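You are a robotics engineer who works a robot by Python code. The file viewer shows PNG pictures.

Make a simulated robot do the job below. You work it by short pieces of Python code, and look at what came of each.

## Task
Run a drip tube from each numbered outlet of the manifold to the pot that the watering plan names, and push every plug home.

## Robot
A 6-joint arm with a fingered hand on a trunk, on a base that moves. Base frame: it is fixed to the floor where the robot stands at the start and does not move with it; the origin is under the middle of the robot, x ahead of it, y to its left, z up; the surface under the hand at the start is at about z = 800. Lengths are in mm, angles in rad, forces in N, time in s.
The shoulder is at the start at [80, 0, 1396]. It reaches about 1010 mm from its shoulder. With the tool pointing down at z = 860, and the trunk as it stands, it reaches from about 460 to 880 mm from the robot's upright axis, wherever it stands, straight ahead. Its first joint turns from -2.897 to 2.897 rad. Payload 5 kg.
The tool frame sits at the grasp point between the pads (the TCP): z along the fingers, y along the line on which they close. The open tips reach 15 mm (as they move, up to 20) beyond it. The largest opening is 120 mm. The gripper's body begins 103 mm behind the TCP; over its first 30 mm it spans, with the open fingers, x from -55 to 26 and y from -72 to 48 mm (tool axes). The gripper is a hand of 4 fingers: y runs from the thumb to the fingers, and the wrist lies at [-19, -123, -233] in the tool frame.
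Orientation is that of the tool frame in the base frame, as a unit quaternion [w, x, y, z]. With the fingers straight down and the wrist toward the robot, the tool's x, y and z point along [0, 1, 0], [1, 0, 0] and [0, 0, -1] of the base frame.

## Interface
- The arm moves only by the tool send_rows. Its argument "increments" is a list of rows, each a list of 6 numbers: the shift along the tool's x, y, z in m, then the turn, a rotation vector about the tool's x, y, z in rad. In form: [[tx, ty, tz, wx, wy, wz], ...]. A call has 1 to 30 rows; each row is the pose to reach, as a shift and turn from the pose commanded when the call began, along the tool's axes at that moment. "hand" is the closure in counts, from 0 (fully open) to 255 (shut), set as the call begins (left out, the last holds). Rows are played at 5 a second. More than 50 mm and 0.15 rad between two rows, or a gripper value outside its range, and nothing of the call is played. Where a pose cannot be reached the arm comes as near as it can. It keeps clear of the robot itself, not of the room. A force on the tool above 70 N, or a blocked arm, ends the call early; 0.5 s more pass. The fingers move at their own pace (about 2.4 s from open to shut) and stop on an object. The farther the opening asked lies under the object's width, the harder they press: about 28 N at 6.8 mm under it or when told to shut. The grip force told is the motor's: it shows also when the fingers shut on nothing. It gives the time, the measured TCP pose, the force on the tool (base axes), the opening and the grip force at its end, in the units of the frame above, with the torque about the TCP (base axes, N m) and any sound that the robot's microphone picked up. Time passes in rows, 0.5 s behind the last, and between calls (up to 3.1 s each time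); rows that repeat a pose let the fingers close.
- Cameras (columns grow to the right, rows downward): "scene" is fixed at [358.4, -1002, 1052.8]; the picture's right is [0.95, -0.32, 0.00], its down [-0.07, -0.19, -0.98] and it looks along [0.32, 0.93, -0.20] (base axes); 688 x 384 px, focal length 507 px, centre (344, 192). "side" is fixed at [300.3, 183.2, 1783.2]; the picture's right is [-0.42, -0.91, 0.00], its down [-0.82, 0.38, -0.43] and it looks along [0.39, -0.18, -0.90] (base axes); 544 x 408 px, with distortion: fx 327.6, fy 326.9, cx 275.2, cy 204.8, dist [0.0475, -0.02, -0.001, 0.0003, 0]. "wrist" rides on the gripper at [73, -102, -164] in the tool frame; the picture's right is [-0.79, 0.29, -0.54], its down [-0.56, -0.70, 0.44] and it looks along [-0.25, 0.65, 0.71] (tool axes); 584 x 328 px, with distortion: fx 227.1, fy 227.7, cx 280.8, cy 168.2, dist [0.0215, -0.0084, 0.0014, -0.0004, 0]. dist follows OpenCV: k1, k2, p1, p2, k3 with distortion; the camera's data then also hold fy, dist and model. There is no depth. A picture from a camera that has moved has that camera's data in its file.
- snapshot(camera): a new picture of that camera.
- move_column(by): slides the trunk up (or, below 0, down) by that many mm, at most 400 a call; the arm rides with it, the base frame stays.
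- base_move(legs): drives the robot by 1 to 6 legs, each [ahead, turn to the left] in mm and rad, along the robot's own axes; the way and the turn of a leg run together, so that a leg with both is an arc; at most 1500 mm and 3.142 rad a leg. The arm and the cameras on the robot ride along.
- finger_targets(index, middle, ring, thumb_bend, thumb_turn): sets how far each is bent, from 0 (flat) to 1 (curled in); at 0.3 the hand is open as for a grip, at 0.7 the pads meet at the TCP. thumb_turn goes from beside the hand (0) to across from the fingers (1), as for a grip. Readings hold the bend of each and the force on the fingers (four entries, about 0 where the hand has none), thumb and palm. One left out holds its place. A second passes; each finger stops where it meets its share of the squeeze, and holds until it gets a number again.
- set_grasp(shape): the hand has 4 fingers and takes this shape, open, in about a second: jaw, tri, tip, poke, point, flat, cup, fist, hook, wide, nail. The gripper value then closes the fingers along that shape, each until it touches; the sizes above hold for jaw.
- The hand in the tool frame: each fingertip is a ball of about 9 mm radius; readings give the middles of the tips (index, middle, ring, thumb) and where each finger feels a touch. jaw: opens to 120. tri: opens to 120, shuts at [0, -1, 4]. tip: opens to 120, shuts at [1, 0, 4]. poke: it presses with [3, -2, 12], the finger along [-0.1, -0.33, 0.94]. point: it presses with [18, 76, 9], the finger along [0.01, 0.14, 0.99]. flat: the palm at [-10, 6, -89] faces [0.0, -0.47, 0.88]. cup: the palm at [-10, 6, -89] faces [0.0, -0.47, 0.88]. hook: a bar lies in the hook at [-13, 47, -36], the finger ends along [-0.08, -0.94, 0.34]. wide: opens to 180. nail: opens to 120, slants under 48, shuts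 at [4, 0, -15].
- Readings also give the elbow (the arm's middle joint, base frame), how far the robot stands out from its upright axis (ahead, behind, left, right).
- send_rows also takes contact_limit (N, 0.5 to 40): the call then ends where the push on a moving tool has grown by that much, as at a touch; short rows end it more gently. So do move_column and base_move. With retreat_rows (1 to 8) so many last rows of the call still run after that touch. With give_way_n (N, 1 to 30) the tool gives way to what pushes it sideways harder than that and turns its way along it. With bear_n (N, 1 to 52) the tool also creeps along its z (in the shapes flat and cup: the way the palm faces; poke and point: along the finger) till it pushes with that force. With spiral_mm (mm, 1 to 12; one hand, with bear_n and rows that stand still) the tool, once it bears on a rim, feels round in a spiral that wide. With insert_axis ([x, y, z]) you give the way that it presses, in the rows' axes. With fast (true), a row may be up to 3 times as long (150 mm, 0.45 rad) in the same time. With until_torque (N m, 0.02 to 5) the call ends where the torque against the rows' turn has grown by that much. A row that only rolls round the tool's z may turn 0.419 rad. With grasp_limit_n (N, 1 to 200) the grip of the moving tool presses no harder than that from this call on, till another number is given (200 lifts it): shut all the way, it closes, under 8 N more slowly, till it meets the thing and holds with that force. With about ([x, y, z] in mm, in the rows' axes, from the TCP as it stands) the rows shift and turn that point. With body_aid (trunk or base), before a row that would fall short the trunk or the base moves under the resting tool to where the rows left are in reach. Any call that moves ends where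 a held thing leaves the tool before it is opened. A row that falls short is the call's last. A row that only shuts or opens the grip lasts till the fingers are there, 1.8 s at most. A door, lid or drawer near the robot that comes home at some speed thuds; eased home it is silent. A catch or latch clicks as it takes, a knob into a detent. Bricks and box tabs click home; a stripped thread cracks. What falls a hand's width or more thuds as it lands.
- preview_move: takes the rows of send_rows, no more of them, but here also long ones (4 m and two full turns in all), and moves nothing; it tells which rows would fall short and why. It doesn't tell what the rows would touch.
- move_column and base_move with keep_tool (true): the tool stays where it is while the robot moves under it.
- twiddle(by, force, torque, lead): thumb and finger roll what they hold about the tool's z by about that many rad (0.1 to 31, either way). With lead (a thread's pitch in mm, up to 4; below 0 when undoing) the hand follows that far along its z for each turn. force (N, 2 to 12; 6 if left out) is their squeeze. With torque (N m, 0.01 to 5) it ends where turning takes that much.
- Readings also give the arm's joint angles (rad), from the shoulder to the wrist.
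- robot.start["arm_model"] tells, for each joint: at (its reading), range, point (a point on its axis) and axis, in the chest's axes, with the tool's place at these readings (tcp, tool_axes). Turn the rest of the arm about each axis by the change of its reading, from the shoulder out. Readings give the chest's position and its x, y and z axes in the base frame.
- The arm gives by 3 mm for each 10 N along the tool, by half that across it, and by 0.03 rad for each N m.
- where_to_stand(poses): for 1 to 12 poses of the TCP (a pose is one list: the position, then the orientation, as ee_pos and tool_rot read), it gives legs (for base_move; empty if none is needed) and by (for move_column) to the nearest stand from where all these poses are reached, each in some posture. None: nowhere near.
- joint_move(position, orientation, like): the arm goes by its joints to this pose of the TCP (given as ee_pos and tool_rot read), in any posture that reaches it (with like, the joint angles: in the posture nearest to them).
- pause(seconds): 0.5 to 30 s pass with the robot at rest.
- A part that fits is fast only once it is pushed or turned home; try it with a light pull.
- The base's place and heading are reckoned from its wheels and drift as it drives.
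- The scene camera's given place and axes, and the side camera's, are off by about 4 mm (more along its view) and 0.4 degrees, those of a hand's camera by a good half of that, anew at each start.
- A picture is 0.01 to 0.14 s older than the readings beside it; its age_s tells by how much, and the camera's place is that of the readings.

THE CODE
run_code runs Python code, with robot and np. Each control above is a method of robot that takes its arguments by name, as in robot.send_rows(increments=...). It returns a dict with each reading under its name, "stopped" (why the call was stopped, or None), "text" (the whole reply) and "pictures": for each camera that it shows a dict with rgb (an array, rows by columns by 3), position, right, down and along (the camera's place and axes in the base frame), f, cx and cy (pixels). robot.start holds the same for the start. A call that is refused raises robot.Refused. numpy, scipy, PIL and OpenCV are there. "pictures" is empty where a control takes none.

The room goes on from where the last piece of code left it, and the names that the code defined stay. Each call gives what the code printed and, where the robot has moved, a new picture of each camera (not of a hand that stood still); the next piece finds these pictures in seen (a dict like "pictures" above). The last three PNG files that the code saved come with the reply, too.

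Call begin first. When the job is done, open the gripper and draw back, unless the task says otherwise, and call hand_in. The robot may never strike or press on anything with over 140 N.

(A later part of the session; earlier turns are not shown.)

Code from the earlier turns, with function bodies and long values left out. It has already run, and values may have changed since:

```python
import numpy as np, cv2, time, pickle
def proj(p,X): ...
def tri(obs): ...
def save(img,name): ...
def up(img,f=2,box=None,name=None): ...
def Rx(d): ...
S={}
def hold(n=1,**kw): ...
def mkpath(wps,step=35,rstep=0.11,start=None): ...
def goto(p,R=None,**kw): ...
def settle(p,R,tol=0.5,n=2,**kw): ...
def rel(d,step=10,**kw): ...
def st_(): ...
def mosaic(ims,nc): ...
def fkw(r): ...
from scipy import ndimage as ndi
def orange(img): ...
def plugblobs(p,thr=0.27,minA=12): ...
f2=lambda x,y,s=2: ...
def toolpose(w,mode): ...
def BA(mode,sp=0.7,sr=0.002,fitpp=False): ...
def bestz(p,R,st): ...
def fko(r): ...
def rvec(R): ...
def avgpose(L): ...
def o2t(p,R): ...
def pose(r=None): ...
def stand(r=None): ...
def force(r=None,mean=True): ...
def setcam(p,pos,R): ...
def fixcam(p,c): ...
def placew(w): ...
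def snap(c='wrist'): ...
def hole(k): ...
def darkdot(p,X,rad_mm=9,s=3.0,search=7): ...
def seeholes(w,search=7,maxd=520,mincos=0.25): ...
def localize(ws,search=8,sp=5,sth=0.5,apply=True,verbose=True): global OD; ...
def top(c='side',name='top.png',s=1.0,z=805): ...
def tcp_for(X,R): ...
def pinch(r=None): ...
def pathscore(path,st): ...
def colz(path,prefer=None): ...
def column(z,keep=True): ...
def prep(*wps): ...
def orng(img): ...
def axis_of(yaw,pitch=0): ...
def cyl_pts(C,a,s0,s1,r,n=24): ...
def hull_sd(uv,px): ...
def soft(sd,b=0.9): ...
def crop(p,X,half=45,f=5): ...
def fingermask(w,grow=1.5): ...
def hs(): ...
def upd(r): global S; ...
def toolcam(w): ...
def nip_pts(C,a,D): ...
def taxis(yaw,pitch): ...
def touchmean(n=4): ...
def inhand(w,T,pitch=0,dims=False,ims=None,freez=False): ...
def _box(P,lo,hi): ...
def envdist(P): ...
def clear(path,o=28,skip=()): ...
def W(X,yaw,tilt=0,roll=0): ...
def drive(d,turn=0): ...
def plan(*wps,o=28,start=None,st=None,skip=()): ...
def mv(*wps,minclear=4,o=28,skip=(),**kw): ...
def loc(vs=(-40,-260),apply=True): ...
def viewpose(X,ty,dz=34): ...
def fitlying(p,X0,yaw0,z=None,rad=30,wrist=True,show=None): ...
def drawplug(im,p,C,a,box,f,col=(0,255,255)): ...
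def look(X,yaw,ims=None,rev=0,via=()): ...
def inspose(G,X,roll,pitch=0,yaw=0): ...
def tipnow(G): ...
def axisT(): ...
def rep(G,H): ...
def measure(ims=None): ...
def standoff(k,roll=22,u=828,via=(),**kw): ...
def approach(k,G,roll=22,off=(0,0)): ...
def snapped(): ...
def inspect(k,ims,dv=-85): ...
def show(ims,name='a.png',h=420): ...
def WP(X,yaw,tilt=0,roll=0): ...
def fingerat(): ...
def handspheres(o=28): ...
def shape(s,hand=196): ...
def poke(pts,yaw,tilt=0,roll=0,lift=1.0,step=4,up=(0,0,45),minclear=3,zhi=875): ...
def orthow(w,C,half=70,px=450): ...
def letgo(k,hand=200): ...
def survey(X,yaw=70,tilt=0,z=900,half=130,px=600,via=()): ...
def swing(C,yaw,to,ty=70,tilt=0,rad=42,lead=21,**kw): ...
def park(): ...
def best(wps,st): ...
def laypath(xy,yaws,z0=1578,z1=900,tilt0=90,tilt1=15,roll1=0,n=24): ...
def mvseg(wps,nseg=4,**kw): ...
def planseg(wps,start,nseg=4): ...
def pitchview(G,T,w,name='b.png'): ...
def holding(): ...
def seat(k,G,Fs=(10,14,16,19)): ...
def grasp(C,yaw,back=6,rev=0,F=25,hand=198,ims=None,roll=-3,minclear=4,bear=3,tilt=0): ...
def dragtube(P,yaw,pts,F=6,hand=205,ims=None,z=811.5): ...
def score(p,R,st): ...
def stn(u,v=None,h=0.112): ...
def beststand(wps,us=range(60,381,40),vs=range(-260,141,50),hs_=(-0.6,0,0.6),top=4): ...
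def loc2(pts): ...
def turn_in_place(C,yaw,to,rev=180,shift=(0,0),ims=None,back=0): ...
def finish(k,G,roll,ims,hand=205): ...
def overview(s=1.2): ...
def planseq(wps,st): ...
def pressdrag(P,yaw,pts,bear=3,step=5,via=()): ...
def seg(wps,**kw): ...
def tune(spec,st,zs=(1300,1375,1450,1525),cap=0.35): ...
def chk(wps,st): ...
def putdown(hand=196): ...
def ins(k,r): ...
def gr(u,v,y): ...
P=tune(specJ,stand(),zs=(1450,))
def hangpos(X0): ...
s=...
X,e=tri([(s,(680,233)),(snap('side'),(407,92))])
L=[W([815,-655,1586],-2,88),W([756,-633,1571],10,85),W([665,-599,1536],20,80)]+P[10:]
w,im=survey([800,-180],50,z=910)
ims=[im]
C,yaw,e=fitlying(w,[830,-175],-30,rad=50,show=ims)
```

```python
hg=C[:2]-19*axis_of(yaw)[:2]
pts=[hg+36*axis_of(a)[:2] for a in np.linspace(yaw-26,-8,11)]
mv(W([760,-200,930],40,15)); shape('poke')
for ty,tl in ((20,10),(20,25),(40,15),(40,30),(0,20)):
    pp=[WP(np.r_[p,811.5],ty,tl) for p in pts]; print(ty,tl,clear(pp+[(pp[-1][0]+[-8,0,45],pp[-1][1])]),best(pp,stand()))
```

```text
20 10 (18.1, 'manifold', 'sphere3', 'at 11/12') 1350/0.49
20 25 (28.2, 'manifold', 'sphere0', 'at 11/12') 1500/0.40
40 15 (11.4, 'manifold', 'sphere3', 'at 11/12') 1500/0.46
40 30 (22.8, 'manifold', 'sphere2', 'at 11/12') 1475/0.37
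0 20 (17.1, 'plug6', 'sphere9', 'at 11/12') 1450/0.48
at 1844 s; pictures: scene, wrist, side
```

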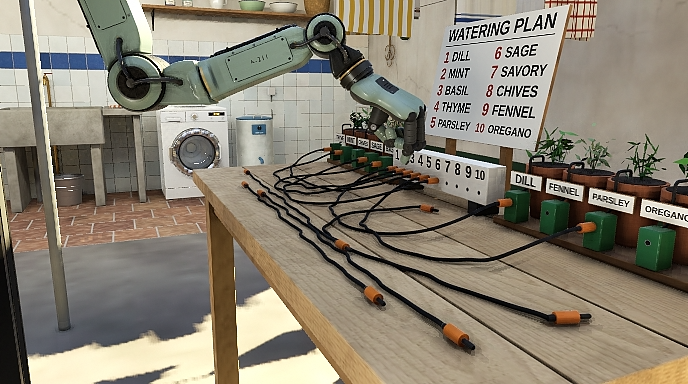

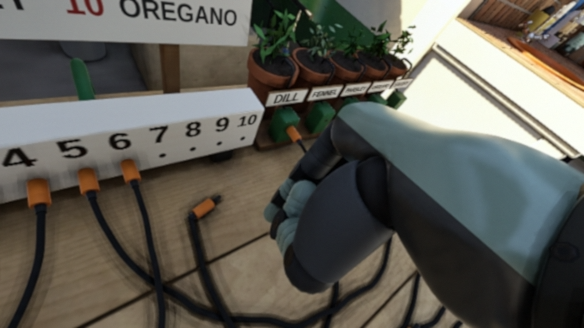

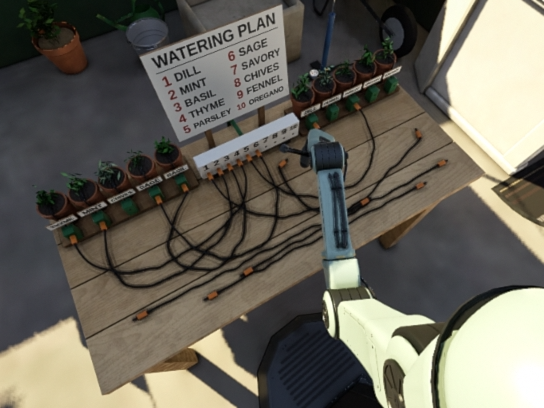

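```python
poke([(812,-130),(800,-205)],20,10,up=(0,4,45),lift=0.0); shape('nail')
w,im=survey([800,-200],50,z=910); ims=[im]; C,yaw,e=fitlying(w,[830,-210],-50,rad=60,show=ims); print(C,yaw,e); show(ims,h=500)
```

```text
>> stopped in row 9: the force on the tool changed by as much as was asked 
down [ 813.66 -129.84  810.56] [[-3.1, 2.4, 12.6], None, None, None]
end [ 799.84 -203.98  810.85] [0.4  1.07 3.5 ]
[ 841.27 -198.62  807.5 ] -86.89705891080746 0.09846615898211618
at 1862 s; pictures: scene, wrist, side, a.png
```

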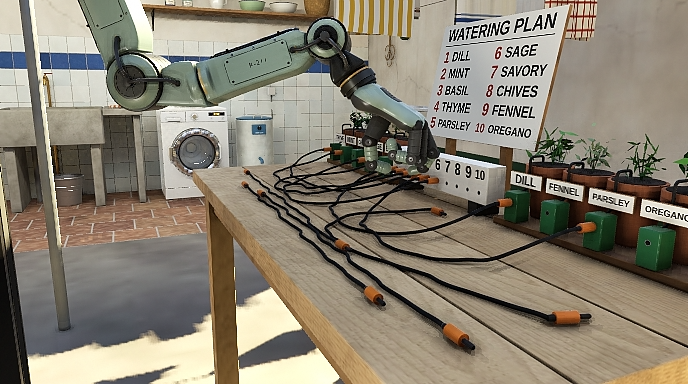

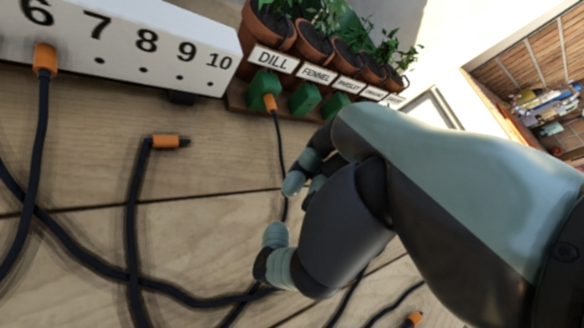

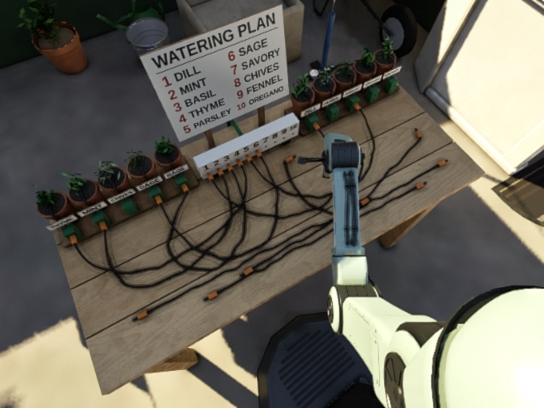

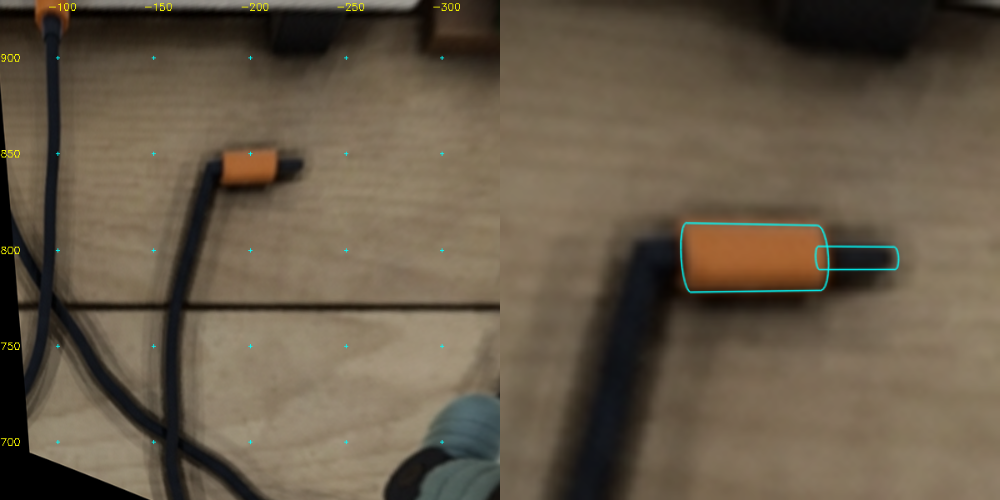

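```python
hg=C[:2]-19*axis_of(yaw)[:2]
pts=[hg+35*axis_of(a)[:2] for a in np.linspace(yaw-28,-6,13)]
poke(pts,20,20,up=(-5,-6,45),lift=0.3); shape('nail')
w,im=survey([810,-200],50,z=910); ims=[im]; C,yaw,e=fitlying(w,[850,-185],-20,rad=60,show=ims); print(C,yaw,e); show(ims,h=500)
```

```text
>> stopped in row 9: the force on the tool changed by as much as was asked 
down [ 826.78 -210.74  811.94] [[-3.2, 4.0, 13.0], None, None, None]
end [ 873.53 -182.79  811.21] [-1.02 -0.21  1.5 ]
[ 870.78 -162.13  807.5 ] -48.454944172918196 0.13911548281070701
at 1883 s; pictures: scene, wrist, side, a.png
```

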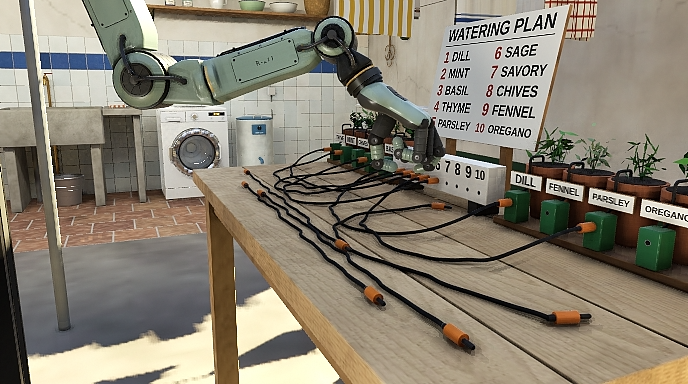

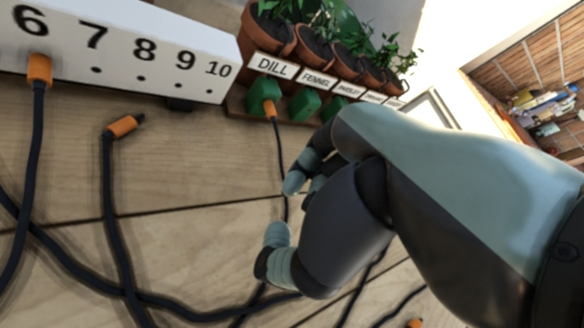

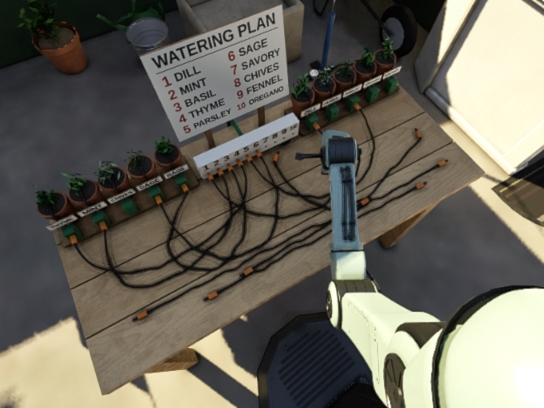

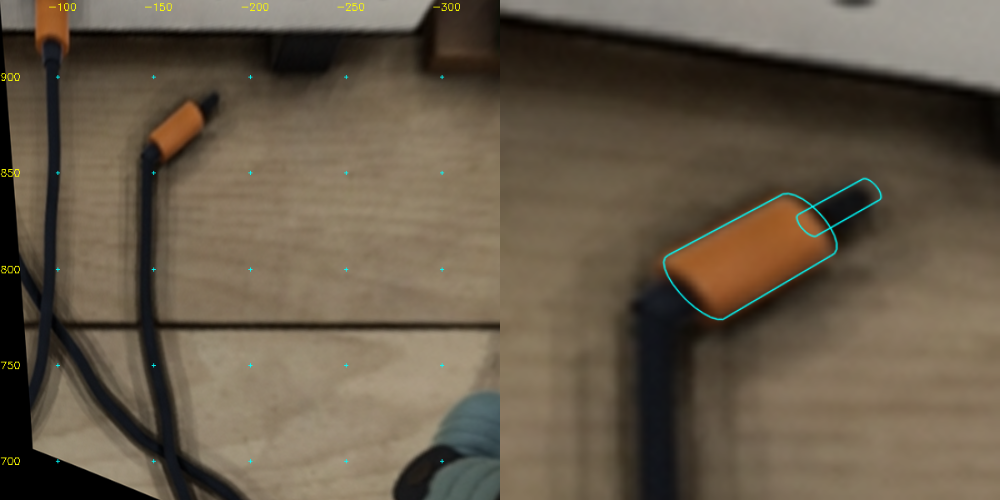

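```python
pressdrag([822,-147],8,[(790,-170,15),(745,-205,25)])
w,im=survey([790,-200],50,z=910); ims=[im]; C,yaw,e=fitlying(w,[800,-190],0,rad=70,show=ims); print(C,yaw,e); show(ims,h=500)
```

```text
>> stopped in row 11: the force on the tool changed by as much as was asked 
down [ 823.46 -147.34  813.32] None
end [ 743.85 -204.75  813.07] [1.31 2.29 3.4 ]
Traceback (most recent call last):
  File "code152", line 2, in <module>
    w,im=survey([790,-200],50,z=910); ims=[im]; C,yaw,e=fitlying(w,[800,-190],0,rad=70,show=ims); print(C,yaw,e); show(ims,h=500)
                                                        ~~~~~~~~^^^^^^^^^^^^^^^^^^^^^^^^^^^^^^^^
RuntimeError: plug not seen
at 1901 s; pictures: scene, wrist, side
```

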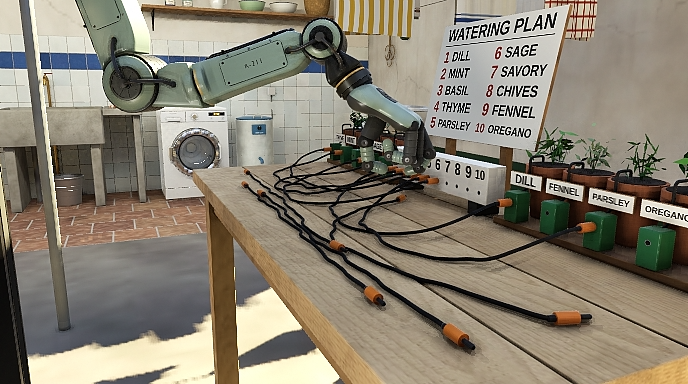

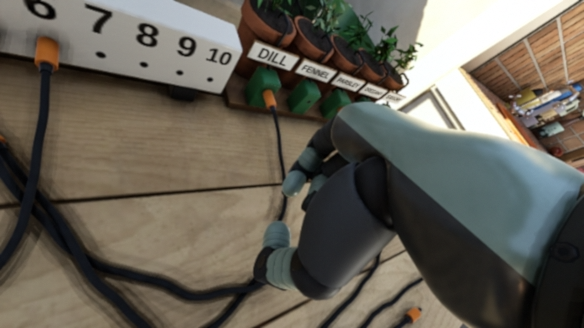

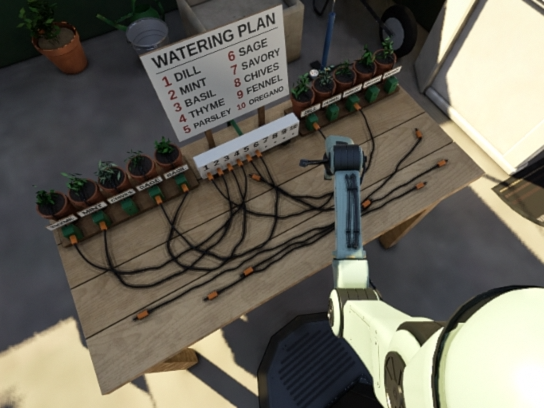

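```python
w,im=survey([780,-100],50,z=930); save(im,'a.png'); park(); top(s=1.2)
```

```text
at 1906 s; pictures: scene, wrist, side, a.png, top.png
```

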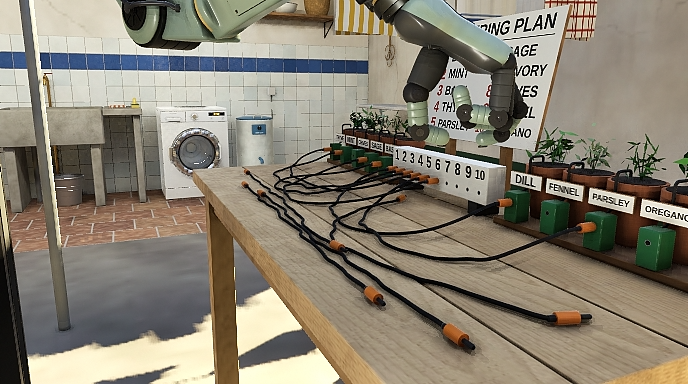

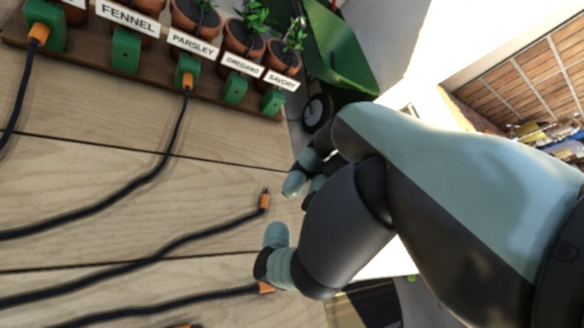

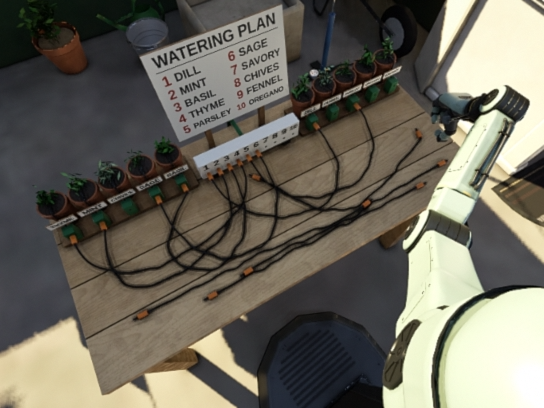

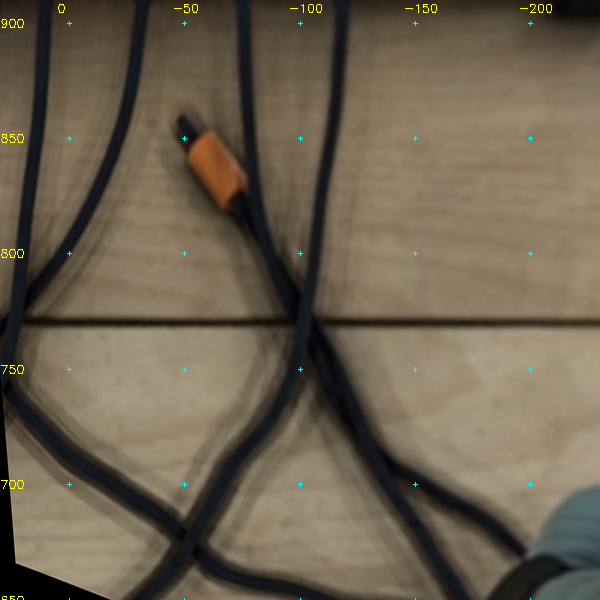

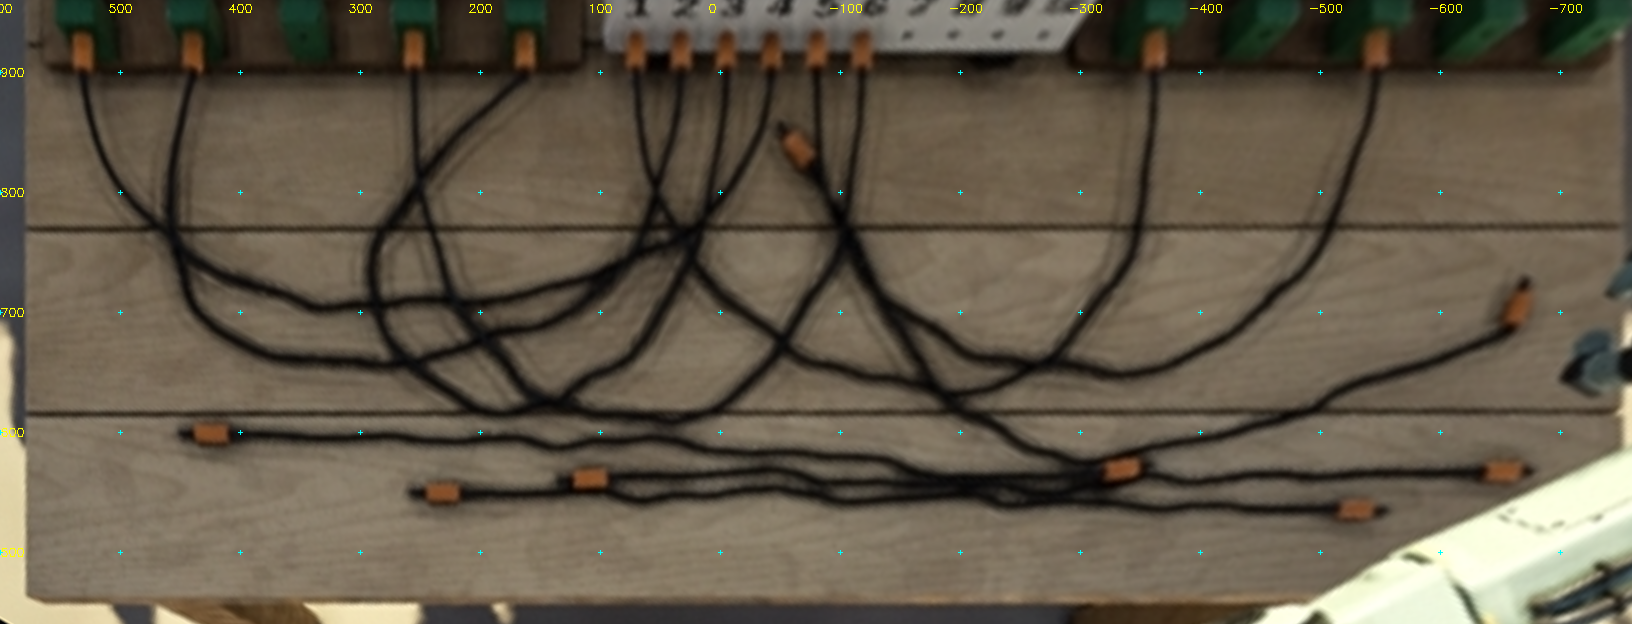

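```python
T_={'SAV10':ins('SAVORY',10),'SAV15':ins('SAVORY',15),'ORE':ins('OREGANO',18),'FEN':ins('FENNEL',22),'o7':ins(7,27),'o10':ins(10,27),'CHI22':ins('CHIVES',22),'CHI30':ins('CHIVES',30),'HR':gr(566,-652,-80),'IR':gr(535,-530,-80),'JR':gr(703,-663,-20),'Rz':gr(810,-660,0),'Lz':gr(820,340,25),'GL':gr(598,425,85),'IL':gr(550,230,85),'HL':gr(561,108,85),'A45':gr(790,-240,45),'A-45':gr(790,-240,-45)}
print('        ',' '.join('%6s'%k for k in T_))
for v in (-70,-110,-150):
  for u in (100,180,260,300,340):
    print('%4d %4d'%(u,v),' '.join('%6s'%best(w_,(u,v,0.115)).split('/')[1] for w_ in T_.values()))
G0=dict(a=np.array([1.,0,0]),tip=np.array([38.,-2,-13]))
for k in ('SAVORY','OREGANO','FENNEL','CHIVES'):
    print(k,[(r,clear([inspose(G0,hole(k)+[16.5,0,0],r)],o=10)[:3]) for r in (5,10,15,22,30)])
```

```text
SAV10  SAV15    ORE    FEN     o7    o10  CHI22  CHI30     HR     IR     JR     Rz     Lz     GL     IL     HL    A45   A-45
 100  -70  -1.00  -1.00  -1.00  -1.00   0.20   0.15  -1.00  -1.00  -1.00   0.07   0.10  -1.00  -1.00   0.57   0.10  -0.05   0.48  -0.00
 180  -70  -1.00  -1.00  -1.00   0.29   0.41   0.39  -0.11   0.03   0.06   0.15   0.49   0.33   0.10   0.48   0.01  -0.19   0.29   0.10
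 260  -70  -1.00  -1.00   0.26   0.51   0.34   0.42   0.12   0.22   0.15   0.26   0.62   0.64   0.12   0.41  -0.07  -0.31   0.09   0.25
 300  -70   0.18  -0.08   0.40   0.52   0.24   0.32   0.18   0.29   0.21   0.34   0.66   0.73   0.15   0.41  -0.10  -0.37   0.01   0.27
 340  -70   0.43   0.31   0.47   0.45   0.14   0.22   0.26   0.38   0.25   0.41   0.59   0.70   0.14   0.39  -0.11  -0.38  -0.08   0.23
 100 -110  -1.00  -1.00  -1.00  -0.05   0.21   0.17  -1.00  -1.00  -0.02   0.08   0.37  -1.00  -1.00   0.63   0.18   0.01   0.46  -0.05
 180 -110  -1.00  -1.00  -1.00   0.31   0.39   0.38  -1.00  -0.09   0.09   0.22   0.54   0.47   0.02   0.57   0.07  -0.14   0.26   0.08
 260 -110   0.20  -0.04   0.37   0.53   0.33   0.38   0.04   0.15   0.17   0.33   0.64   0.69   0.07   0.50   0.01  -0.24   0.06   0.20
 300 -110   0.40   0.32   0.44   0.46   0.22   0.28   0.10   0.25   0.23   0.34   0.57   0.68   0.09   0.49   0.00  -0.27  -0.02   0.22
 340 -110   0.51   0.42   0.52   0.38   0.13   0.18   0.17   0.28   0.29   0.31   0.51   0.60   0.09   0.47  -0.02  -0.27  -0.11   0.18
 100 -150  -1.00  -1.00  -1.00   0.11   0.20   0.18  -1.00  -1.00   0.02   0.07   0.41   0.09  -1.00   0.57   0.27   0.05   0.46  -0.04
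 180 -150  -1.00  -1.00   0.15   0.38   0.38   0.42  -1.00  -1.00   0.14   0.22   0.57   0.60  -1.00   0.55   0.16  -0.06   0.25   0.10
 260 -150   0.39   0.29   0.42   0.49   0.33   0.36  -0.08   0.10   0.22   0.28   0.56   0.68   0.01   0.52   0.10  -0.15   0.05   0.17
 300 -150   0.51   0.44   0.50   0.41   0.22   0.25   0.05   0.17   0.27   0.28   0.50   0.60   0.00   0.50   0.08  -0.17  -0.03   0.18
 340 -150   0.61   0.51   0.58   0.31   0.13   0.16   0.10   0.26   0.35   0.22   0.44   0.53   0.02   0.45   0.07  -0.19  -0.13   0.14
SAVORY [(5, (-4.2, 'plantOREGANO', 'sphere21')), (10, (2.8, 'plantOREGANO', 'sphere21')), (15, (8.5, 'blockSAVORY', 'sphere6')), (22, (8.5, 'blockSAVORY', 'sphere6')), (30, (8.5, 'blockSAVORY', 'sphere6'))]
OREGANO [(5, (-4.2, 'plantPARSLEY', 'sphere21')), (10, (2.8, 'plantPARSLEY', 'sphere21')), (15, (6.5, 'blockSAVORY', 'sphere8')), (22, (3.6, 'blockSAVORY', 'sphere9')), (30, (0.7, 'blockSAVORY', 'sphere9'))]
FENNEL [(5, (-4.2, 'plantDILL', 'sphere21')), (10, (2.8, 'plantDILL', 'sphere21')), (15, (6.5, 'blockPARSLEY', 'sphere8')), (22, (3.6, 'blockPARSLEY', 'sphere9')), (30, (0.7, 'blockPARSLEY', 'sphere9'))]
CHIVES [(5, (-4.2, 'plantMINT', 'sphere21')), (10, (2.8, 'plantMINT', 'sphere21')), (15, (6.5, 'blockSAGE', 'sphere8')), (22, (3.6, 'blockSAGE', 'sphere9')), (30, (0.7, 'blockSAGE', 'sphere9'))]
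at 1906 s; pictures: none, as the robot has not moved
```

```python
mv(W([760,-480,1060],45,0))
st=stand(); tgt=np.array([325.,-100.]); d=tgt-np.array(st[:2]); h=np.arctan2(d[1],d[0]); print(st,h,np.linalg.norm(d))
print([round(score(*pose(),s),2) for s in (st,(st[0],st[1],h,st[3]),(tgt[0],tgt[1],h,st[3]),(tgt[0],tgt[1],0,st[3]))])
r=upd(robot.base_move(legs=[[0,float(h-st[2])],[float(np.linalg.norm(d)),0],[0,float(-h)]],keep_tool=True)); print(np.array(stand()),pinch(),S['stands out'])
def stn(u,v=-100,h=0.0): return (u,v,h)
ws=[]
for X,y in (((790,-250),50),((790,-480),50),((780,-690),50)):
    mv(W([X[0],X[1],900],y,15,0)); hold(2); ws.append(snap())
print([[(o[0],o[2].round(1)) for o in seeholes(w,12)] for w in ws])
```

```text
(np.float64(128.25539278694137), np.float64(15.811056398526025), 0.11839255212055512, np.float64(1448.3999999999999)) -0.5320220809118319 228.29945521521353
[0.65, 0.59, 0.27, 0.29]
[ 330.02 -101.94    0.01 1449.4 ] [ 762.77 -475.57 1057.91] [489.0, 296.0, 338.0, 448.0]
Traceback (most recent call last):
  File "code155", line 8, in <module>
    mv(W([X[0],X[1],900],y,15,0)); hold(2); ws.append(snap())
    ~~^^^^^^^^^^^^^^^^^^^^^^^^^^^
RuntimeError: no trunk height: z 1350 score -0.07
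at 1924 s; pictures: scene, wrist, side
```

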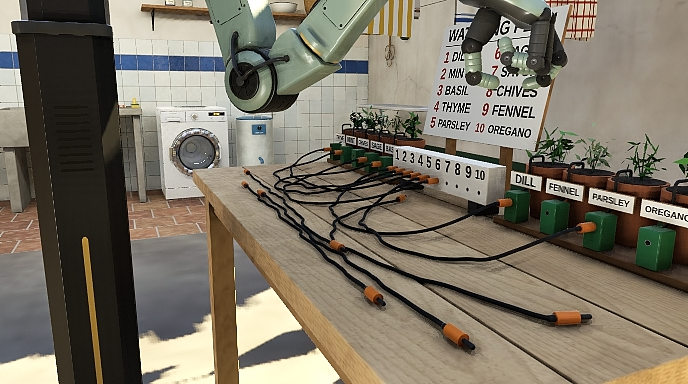

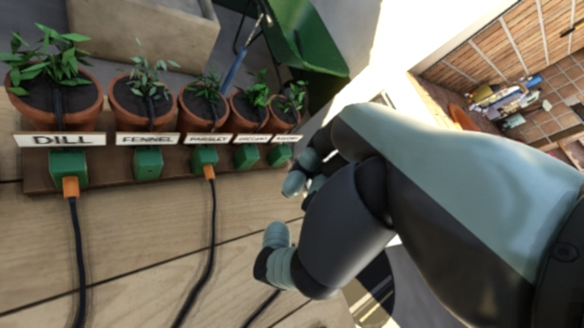

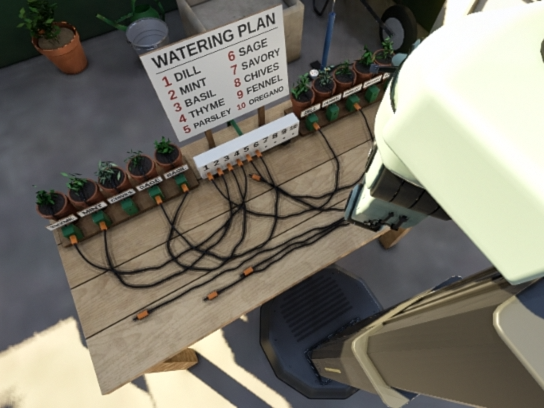

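```python
src='''
def loc3(pts,search=8,apply=True):
    ws=[]
    for p in pts:
        u,v,y=p[:3]; t=p[3] if len(p)>3 else 10
        mv(W([u,v,900],y,t,0)); hold(2); ws.append(snap())
    print([[(o[0],o[2][1:].round(1)) for o in seeholes(w,search)] for w in ws])
    localize(ws,search=search,apply=apply); return ws
'''
open('lib21.py','w').write(src); exec(src)
pts=[(790,-480,45,10),(780,-690,40,10),(815,-250,20,0)]
for p in pts: print(best([W([p[0],p[1],900],p[2],p[3])],stand()))
ws=loc3(pts,search=11,apply=False); show([w['rgb'] for w in ws],h=300)
```

```text
1350/0.28
1350/0.68
1350/0.13
[[('FENNEL', array([3. , 1.7])), ('OREGANO', array([5.3, 2.4]))], [('OREGANO', array([2.6, 3.4])), ('SAVORY', array([3.9, 3.7]))], [(7, array([2.3, 3.1])), (8, array([2.8, 3.3]))]]
localize [['FENNEL', 'OREGANO'], ['OREGANO', 'SAVORY'], [7, 8]] d [-0.69 -0.68 -0.17] sd [0.5  0.81 0.08] cost 0.8
at 1934 s; pictures: scene, wrist, side, a.png
```

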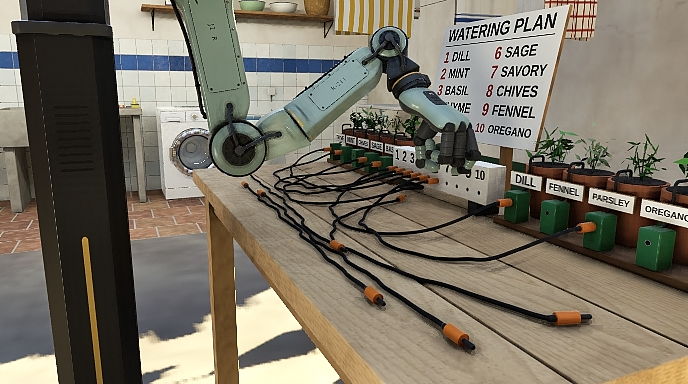

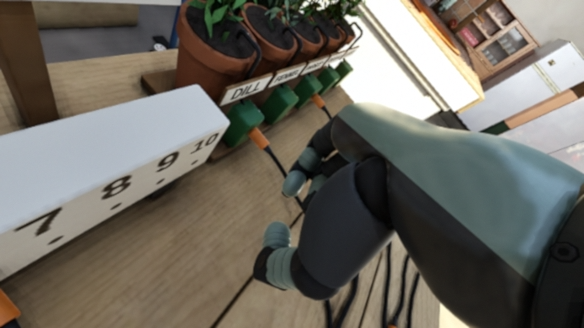

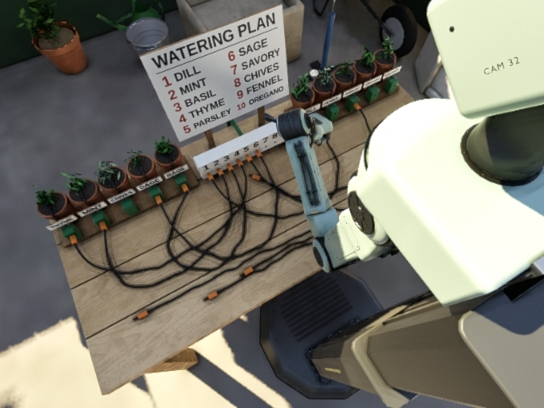

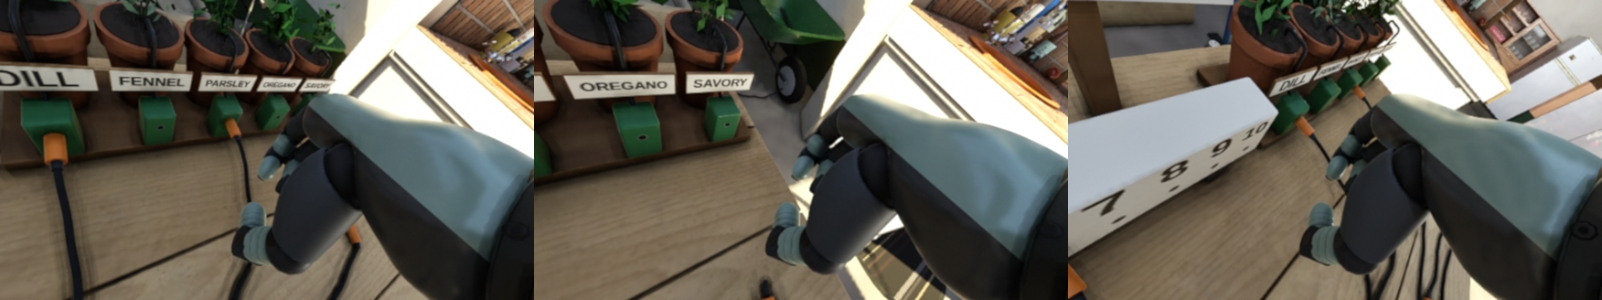

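```python
localize(ws,search=11)
specR=[([703,-663,808],-20,0,0,0),([690,-640,900],-30,10,24,10),([680,-560,1060],-40,40,36,15),([760,-560,1180],-40,55,48,15),([790,-630,1290],-40,65,48,15),
([740,-700,1200],-30,55,48,15),([760,-770,1090],-10,40,36,15),([805,-730,980],0,25,24,15),([812,-665,890],0,10,12,10),([812,-640,825],5,0,12,0)]
P=tune(specR,stand()); print(chk(P,stand()),clear(mkpath(P[1:],start=P[0]),o=14))
ims=[]
C,yaw=look([703,-663],-20,ims,rev=10,via=[W([760,-500,920],15)]); w=snap(); ims.append(orthow(w,C,110,500)); show(ims)
```

```text
localize [['FENNEL', 'OREGANO'], ['OREGANO', 'SAVORY'], [7, 8]] d [-0.69 -0.68 -0.17] sd [0.5  0.81 0.08] cost 0.8
(-20,0,1450:0.53) (-30,10,1450:0.40) (-40,25,1450:0.28) (-40,55,1450:0.30) (-40,65,1450:0.44) (-30,55,1450:0.49) (-10,40,1450:0.64) (0,25,1450:0.63) (0,10,1450:0.56) (5,0,1450:0.58)
1375/0.44 | 1450/0.28 | 1450/0.28 | 1425/0.32 | 1475/0.45 | 1400/0.54 | 1375/0.68 | 1350/0.60 | 1350/0.57 (54.8, 'plantPARSLEY', 'sphere21', 'at 36/36')
plug [ 699.78 -660.08  807.5 ] yaw -17.4 fit 0.16
at 1938 s; pictures: scene, wrist, side, a.png
```

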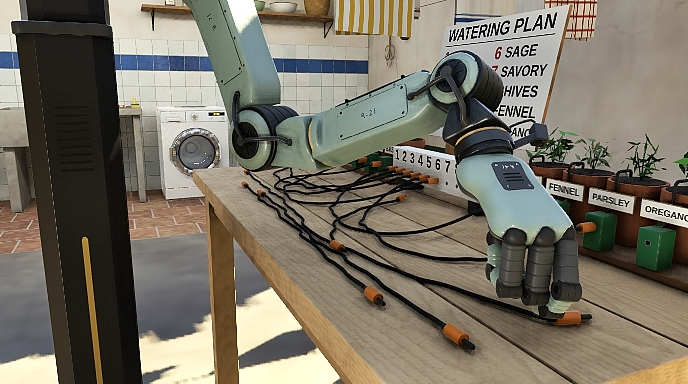

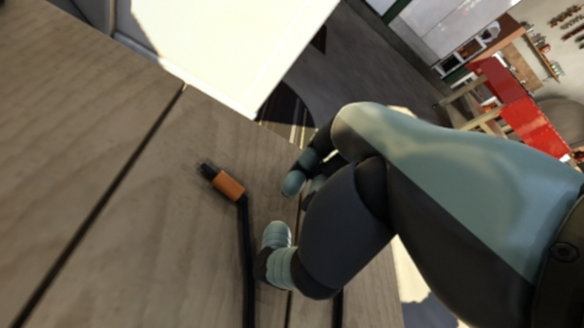

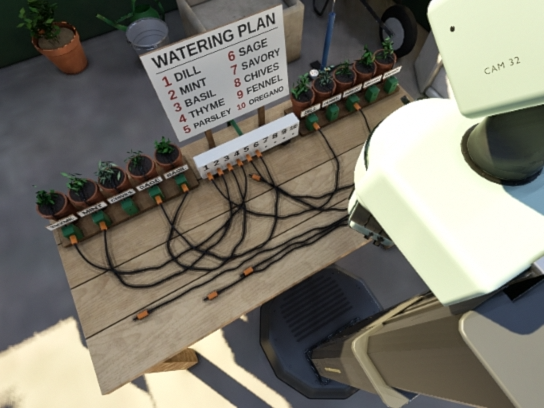

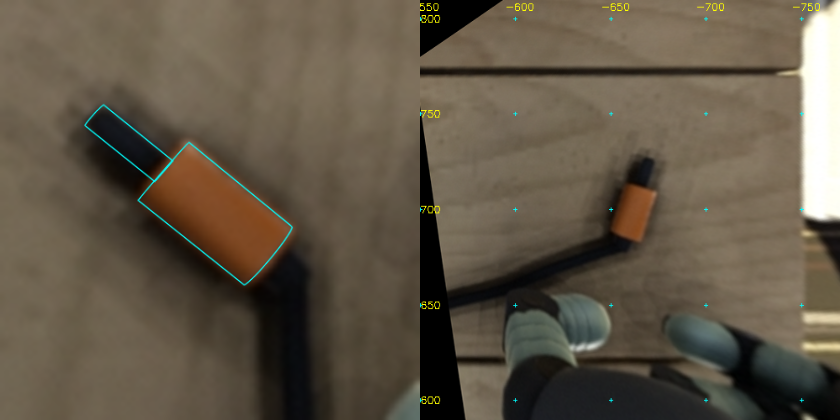

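```python
ims=[]
d=grasp(C,yaw,back=2,rev=0,roll=-0.5,bear=3.5); print('depth',d)
if d<-13.8:
    for wp in P[1:5]:
        seg([wp],step=15); ims.append(up(snap('scene')['rgb'],3,(320,120,520,290)))
    save(np.vstack([np.hstack(ims[:2]),np.hstack(ims[2:])]),'a.png')
```

```text
>> stopped in row 10: the force on the tool changed by as much as was asked 
down at [ 699.1  -661.21  809.27] off [ 1.23 -1.73  1.77] touch [[8.2, 18.1, -5.4], None, None, None]
shut 809.3 [[5.9, 8.5, -12.4], None, None, [3.2, -9.9, -14.5]]
held: touch [  5.4    4.77 -13.83   3.2   -7.93 -16.  ] open 6.1 grip 24.9 tips [5.9, 11.2, -14.1] [1.8, -15.2, -16.6]
depth -14.916666666666668
t 1953.0 [ 690.48 -639.61  898.39] F [ 0.54  0.45 -0.3 ] depth -14.6 col 1349.8999999999999
t 1958.1 [ 678.06 -558.42 1062.37] F [ 0.72  0.13 -0.5 ] depth -14.6 col 1450.7999999999997
t 1960.9 [ 762.03 -559.76 1179.34] F [-0.34 -0.37 -0.5 ] depth -14.6 col 1450.7999999999997
t 1963.5 [ 787.58 -630.89 1288.97] F [ 0.02 -0.91  0.  ] depth -14.8 col 1450.7999999999997
at 1964 s; pictures: scene, wrist, side, a.png
```

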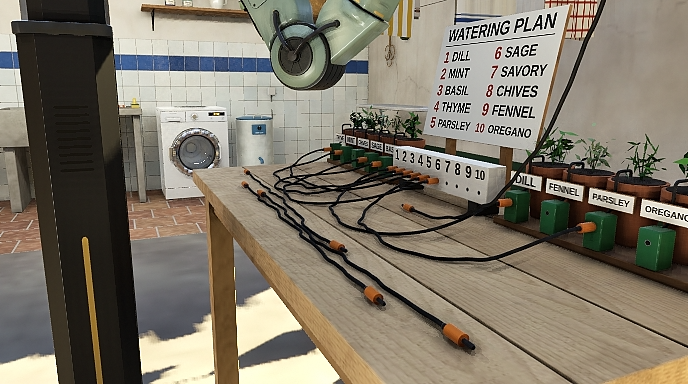

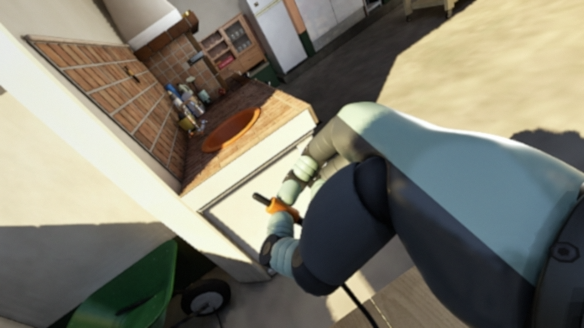

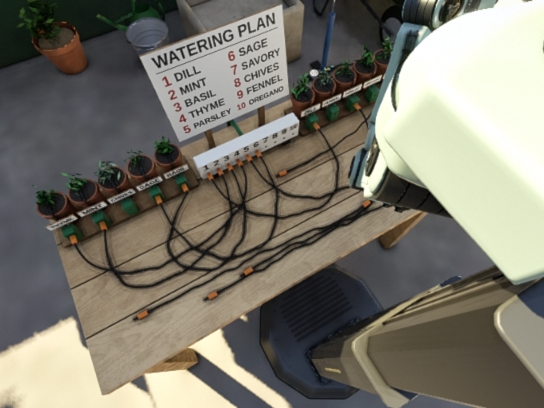

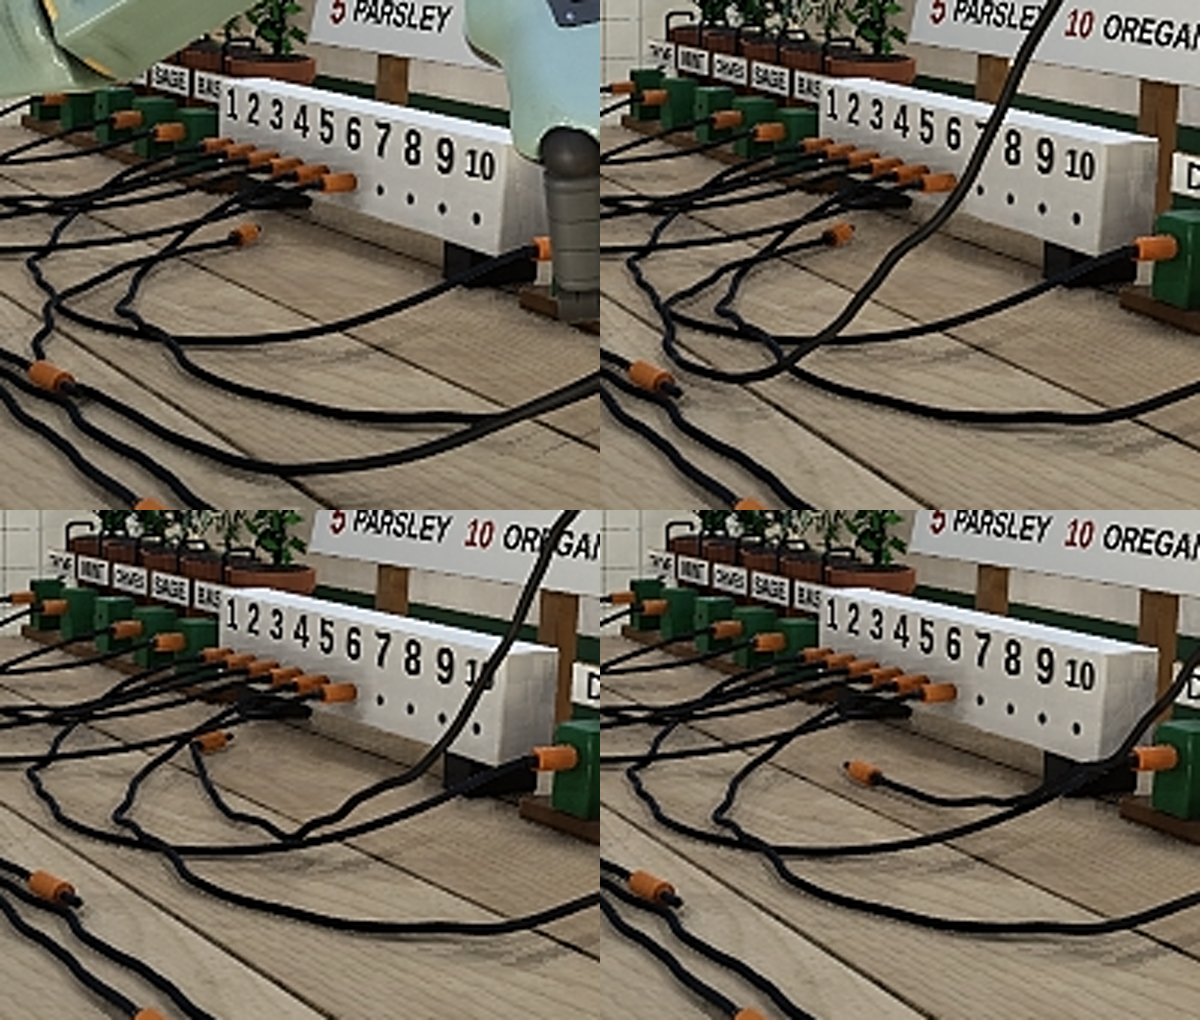

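```python
ims=[]
seg([W([740,-695,1295],-40,65)],step=15); ims.append(up(snap('scene')['rgb'],3,(320,120,520,290)))
seg([W([690,-700,1190],-30,55),W([730,-765,1080],-10,40),W([795,-740,975],0,25),W([812,-700,895],0,10,8)],step=20); ims.append(up(snap('scene')['rgb'],3,(320,120,520,290)))
standoff('SAVORY',16); G=measure(ims); show(ims)
print([(r,clear([inspose(G,hole('SAVORY')+[16.5,0,0],r)],o=10)[:3],best([inspose(G,hole('SAVORY')+[16.5,0,0],r)],stand())) for r in (13,16,19)])
```

```text
t 1967.1 [ 740.34 -695.41 1296.32] F [-0.05  0.51 -0.3 ] depth -15.1 col 1450.7999999999997
t 1969.1 [ 688.34 -697.27 1189.55] F [-0.1 -1.1  0.2] depth -13.8 col 1450.8999999999999
t 1971.2 [ 731.76 -766.16 1079.46] F [0.16 0.69 0.5 ] depth -13.9 col 1450.7999999999997
t 1973.2 [ 796.66 -744.23  974.39] F [-0.46 -0.66 -0.1 ] depth -13.7 col 1450.8999999999999
t 1974.5 [ 810.2  -695.78  893.  ] F [ 0.19 -0.12 -0.2 ] depth -14.1 col 1450.7999999999997
touch [  3.8   -1.29 -14.29] fit [-0.55 -0.76 -6.43] tip [ 32.07  -3.94 -13.09] rms 0.64
[(13, (1.5, 'blockSAVORY', 'sphere1'), '1250/0.44'), (16, (1.1, 'blockSAVORY', 'sphere1'), '1225/0.38'), (19, (0.8, 'blockSAVORY', 'sphere1'), '1175/0.32')]
at 1980 s; pictures: scene, wrist, side, a.png
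```

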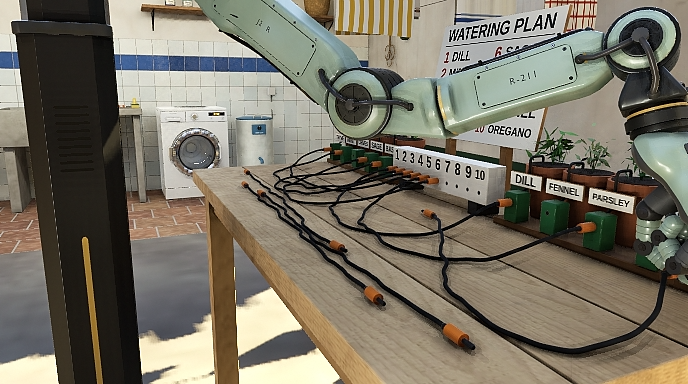

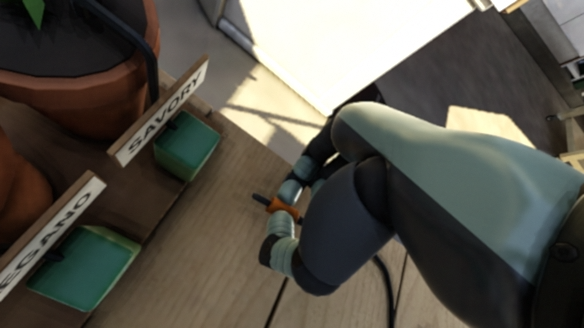

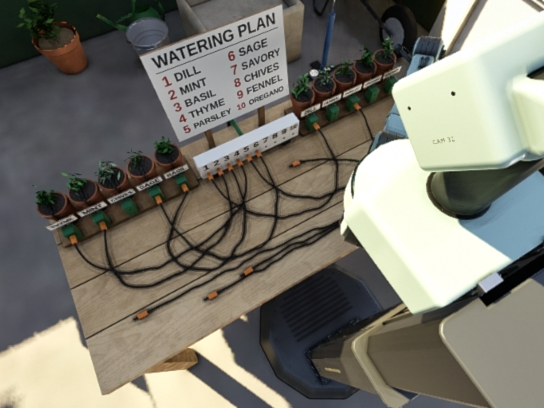

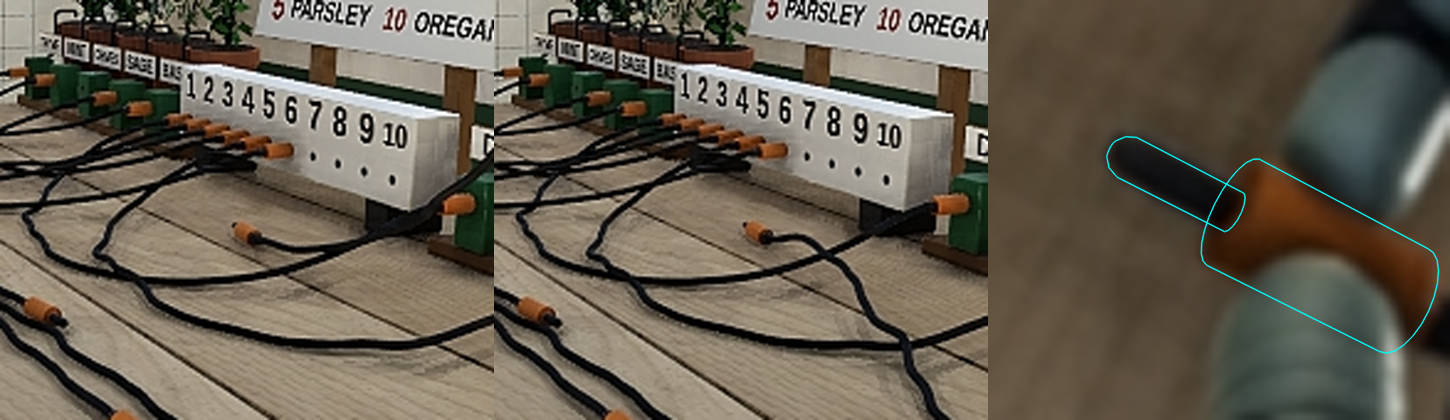

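```python
ims=[]; ok=finish('SAVORY',G,15,ims)
if ims: show(ims)
```

```text
clear at home (0.9, 'blockSAVORY', 'sphere1', 'at 1/1')
   >> stopped in row 13: the force on the tool changed by as much as was asked 
aim [-4.37 -0.04  0.27] contact [ 6.16 -1.15  0.35]
t 1987.5 tip [11.24 -1.43 -0.16] F [-3.63  1.58  1.03] Tq [-0.03 -0.13  0.04] touch [[3.2, 4.2, -12.9], None, None, [3.2, -8.7, -14.7]]
t 1988.8 tip [14.27 -2.06  0.04] F [-10.     2.31   0.97] Tq [-0.06 -0.21 -0.01] touch [[3.5, 3.8, -13.3], None, None, [2.8, -8.4, -15.1]]
   >>  ['heard: snap']
t 1989.9 tip [18.97 -1.67 -0.5 ] F [-11.24   2.02   1.05] Tq [-0.   -0.22 -0.04] touch [[2.5, 4.9, -12.8], None, None, [2.8, -8.2, -14.7]]
SEATED
at 1999 s; pictures: scene, wrist, side, a.png
```

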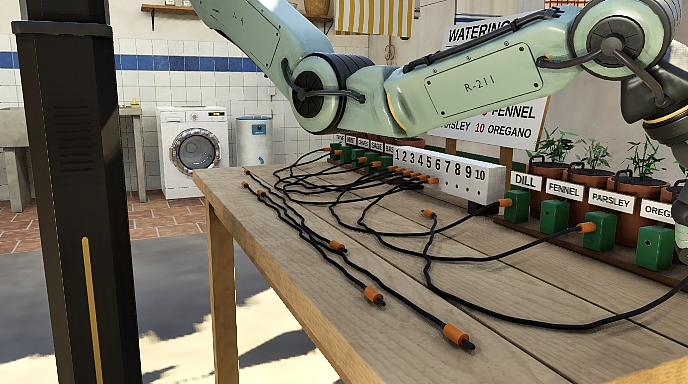

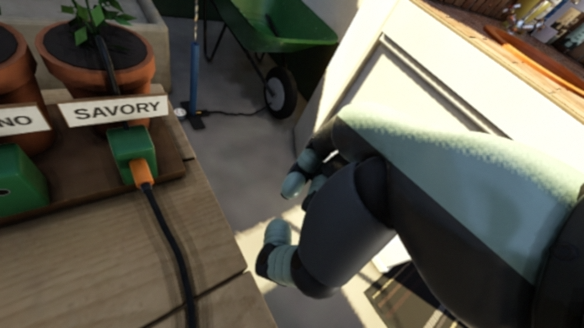

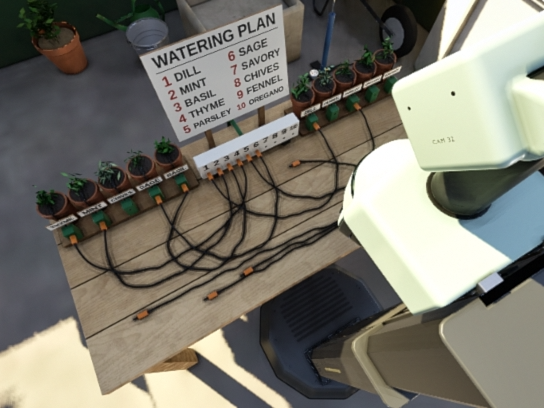

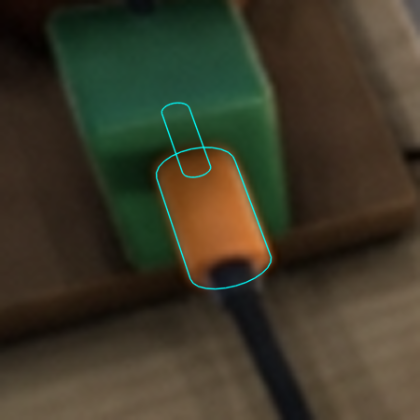

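```python
mv(W([740,-560,980],40,0)); column(1400)
for u in (100,140,180): print(u,best(gr(815,-210,75),stn(u)),best(gr(815,-210,88),stn(u)),best(ins(7,27),stn(u)))
drive(-185)
ws=loc3([(790,-480,50,15),(790,-250,50,15)])
w,im=survey([800,-220],70,z=910); ims=[im]; C,yaw,e=fitlying(w,[815,-210],85,rad=60,show=ims); print(C,yaw,e); show(ims,h=500)
```

```text
100 1500/0.48 1500/0.49 1350/0.21
140 1525/0.38 1525/0.40 1425/0.32
180 1550/0.29 1550/0.31 1475/0.39
stand [ 143.75 -103.56    0.01 1400.6 ] pinch [ 739.91 -560.09  980.11]
[[('FENNEL', array([-0.7,  1.1]))], [(7, array([0.3, 0.5])), (8, array([0.3, 0.6])), (9, array([0.4, 0.5])), (10, array([0.4, 0.6]))]]
localize [['FENNEL'], [7, 8, 9, 10]] d [-0.39  0.94 -0.05] sd [0.69 2.07 0.15] cost 1.1
[ 815.8  -210.55  807.5 ] 87.3420066623148 0.1721783507712673
at 2014 s; pictures: scene, wrist, side, a.png
```

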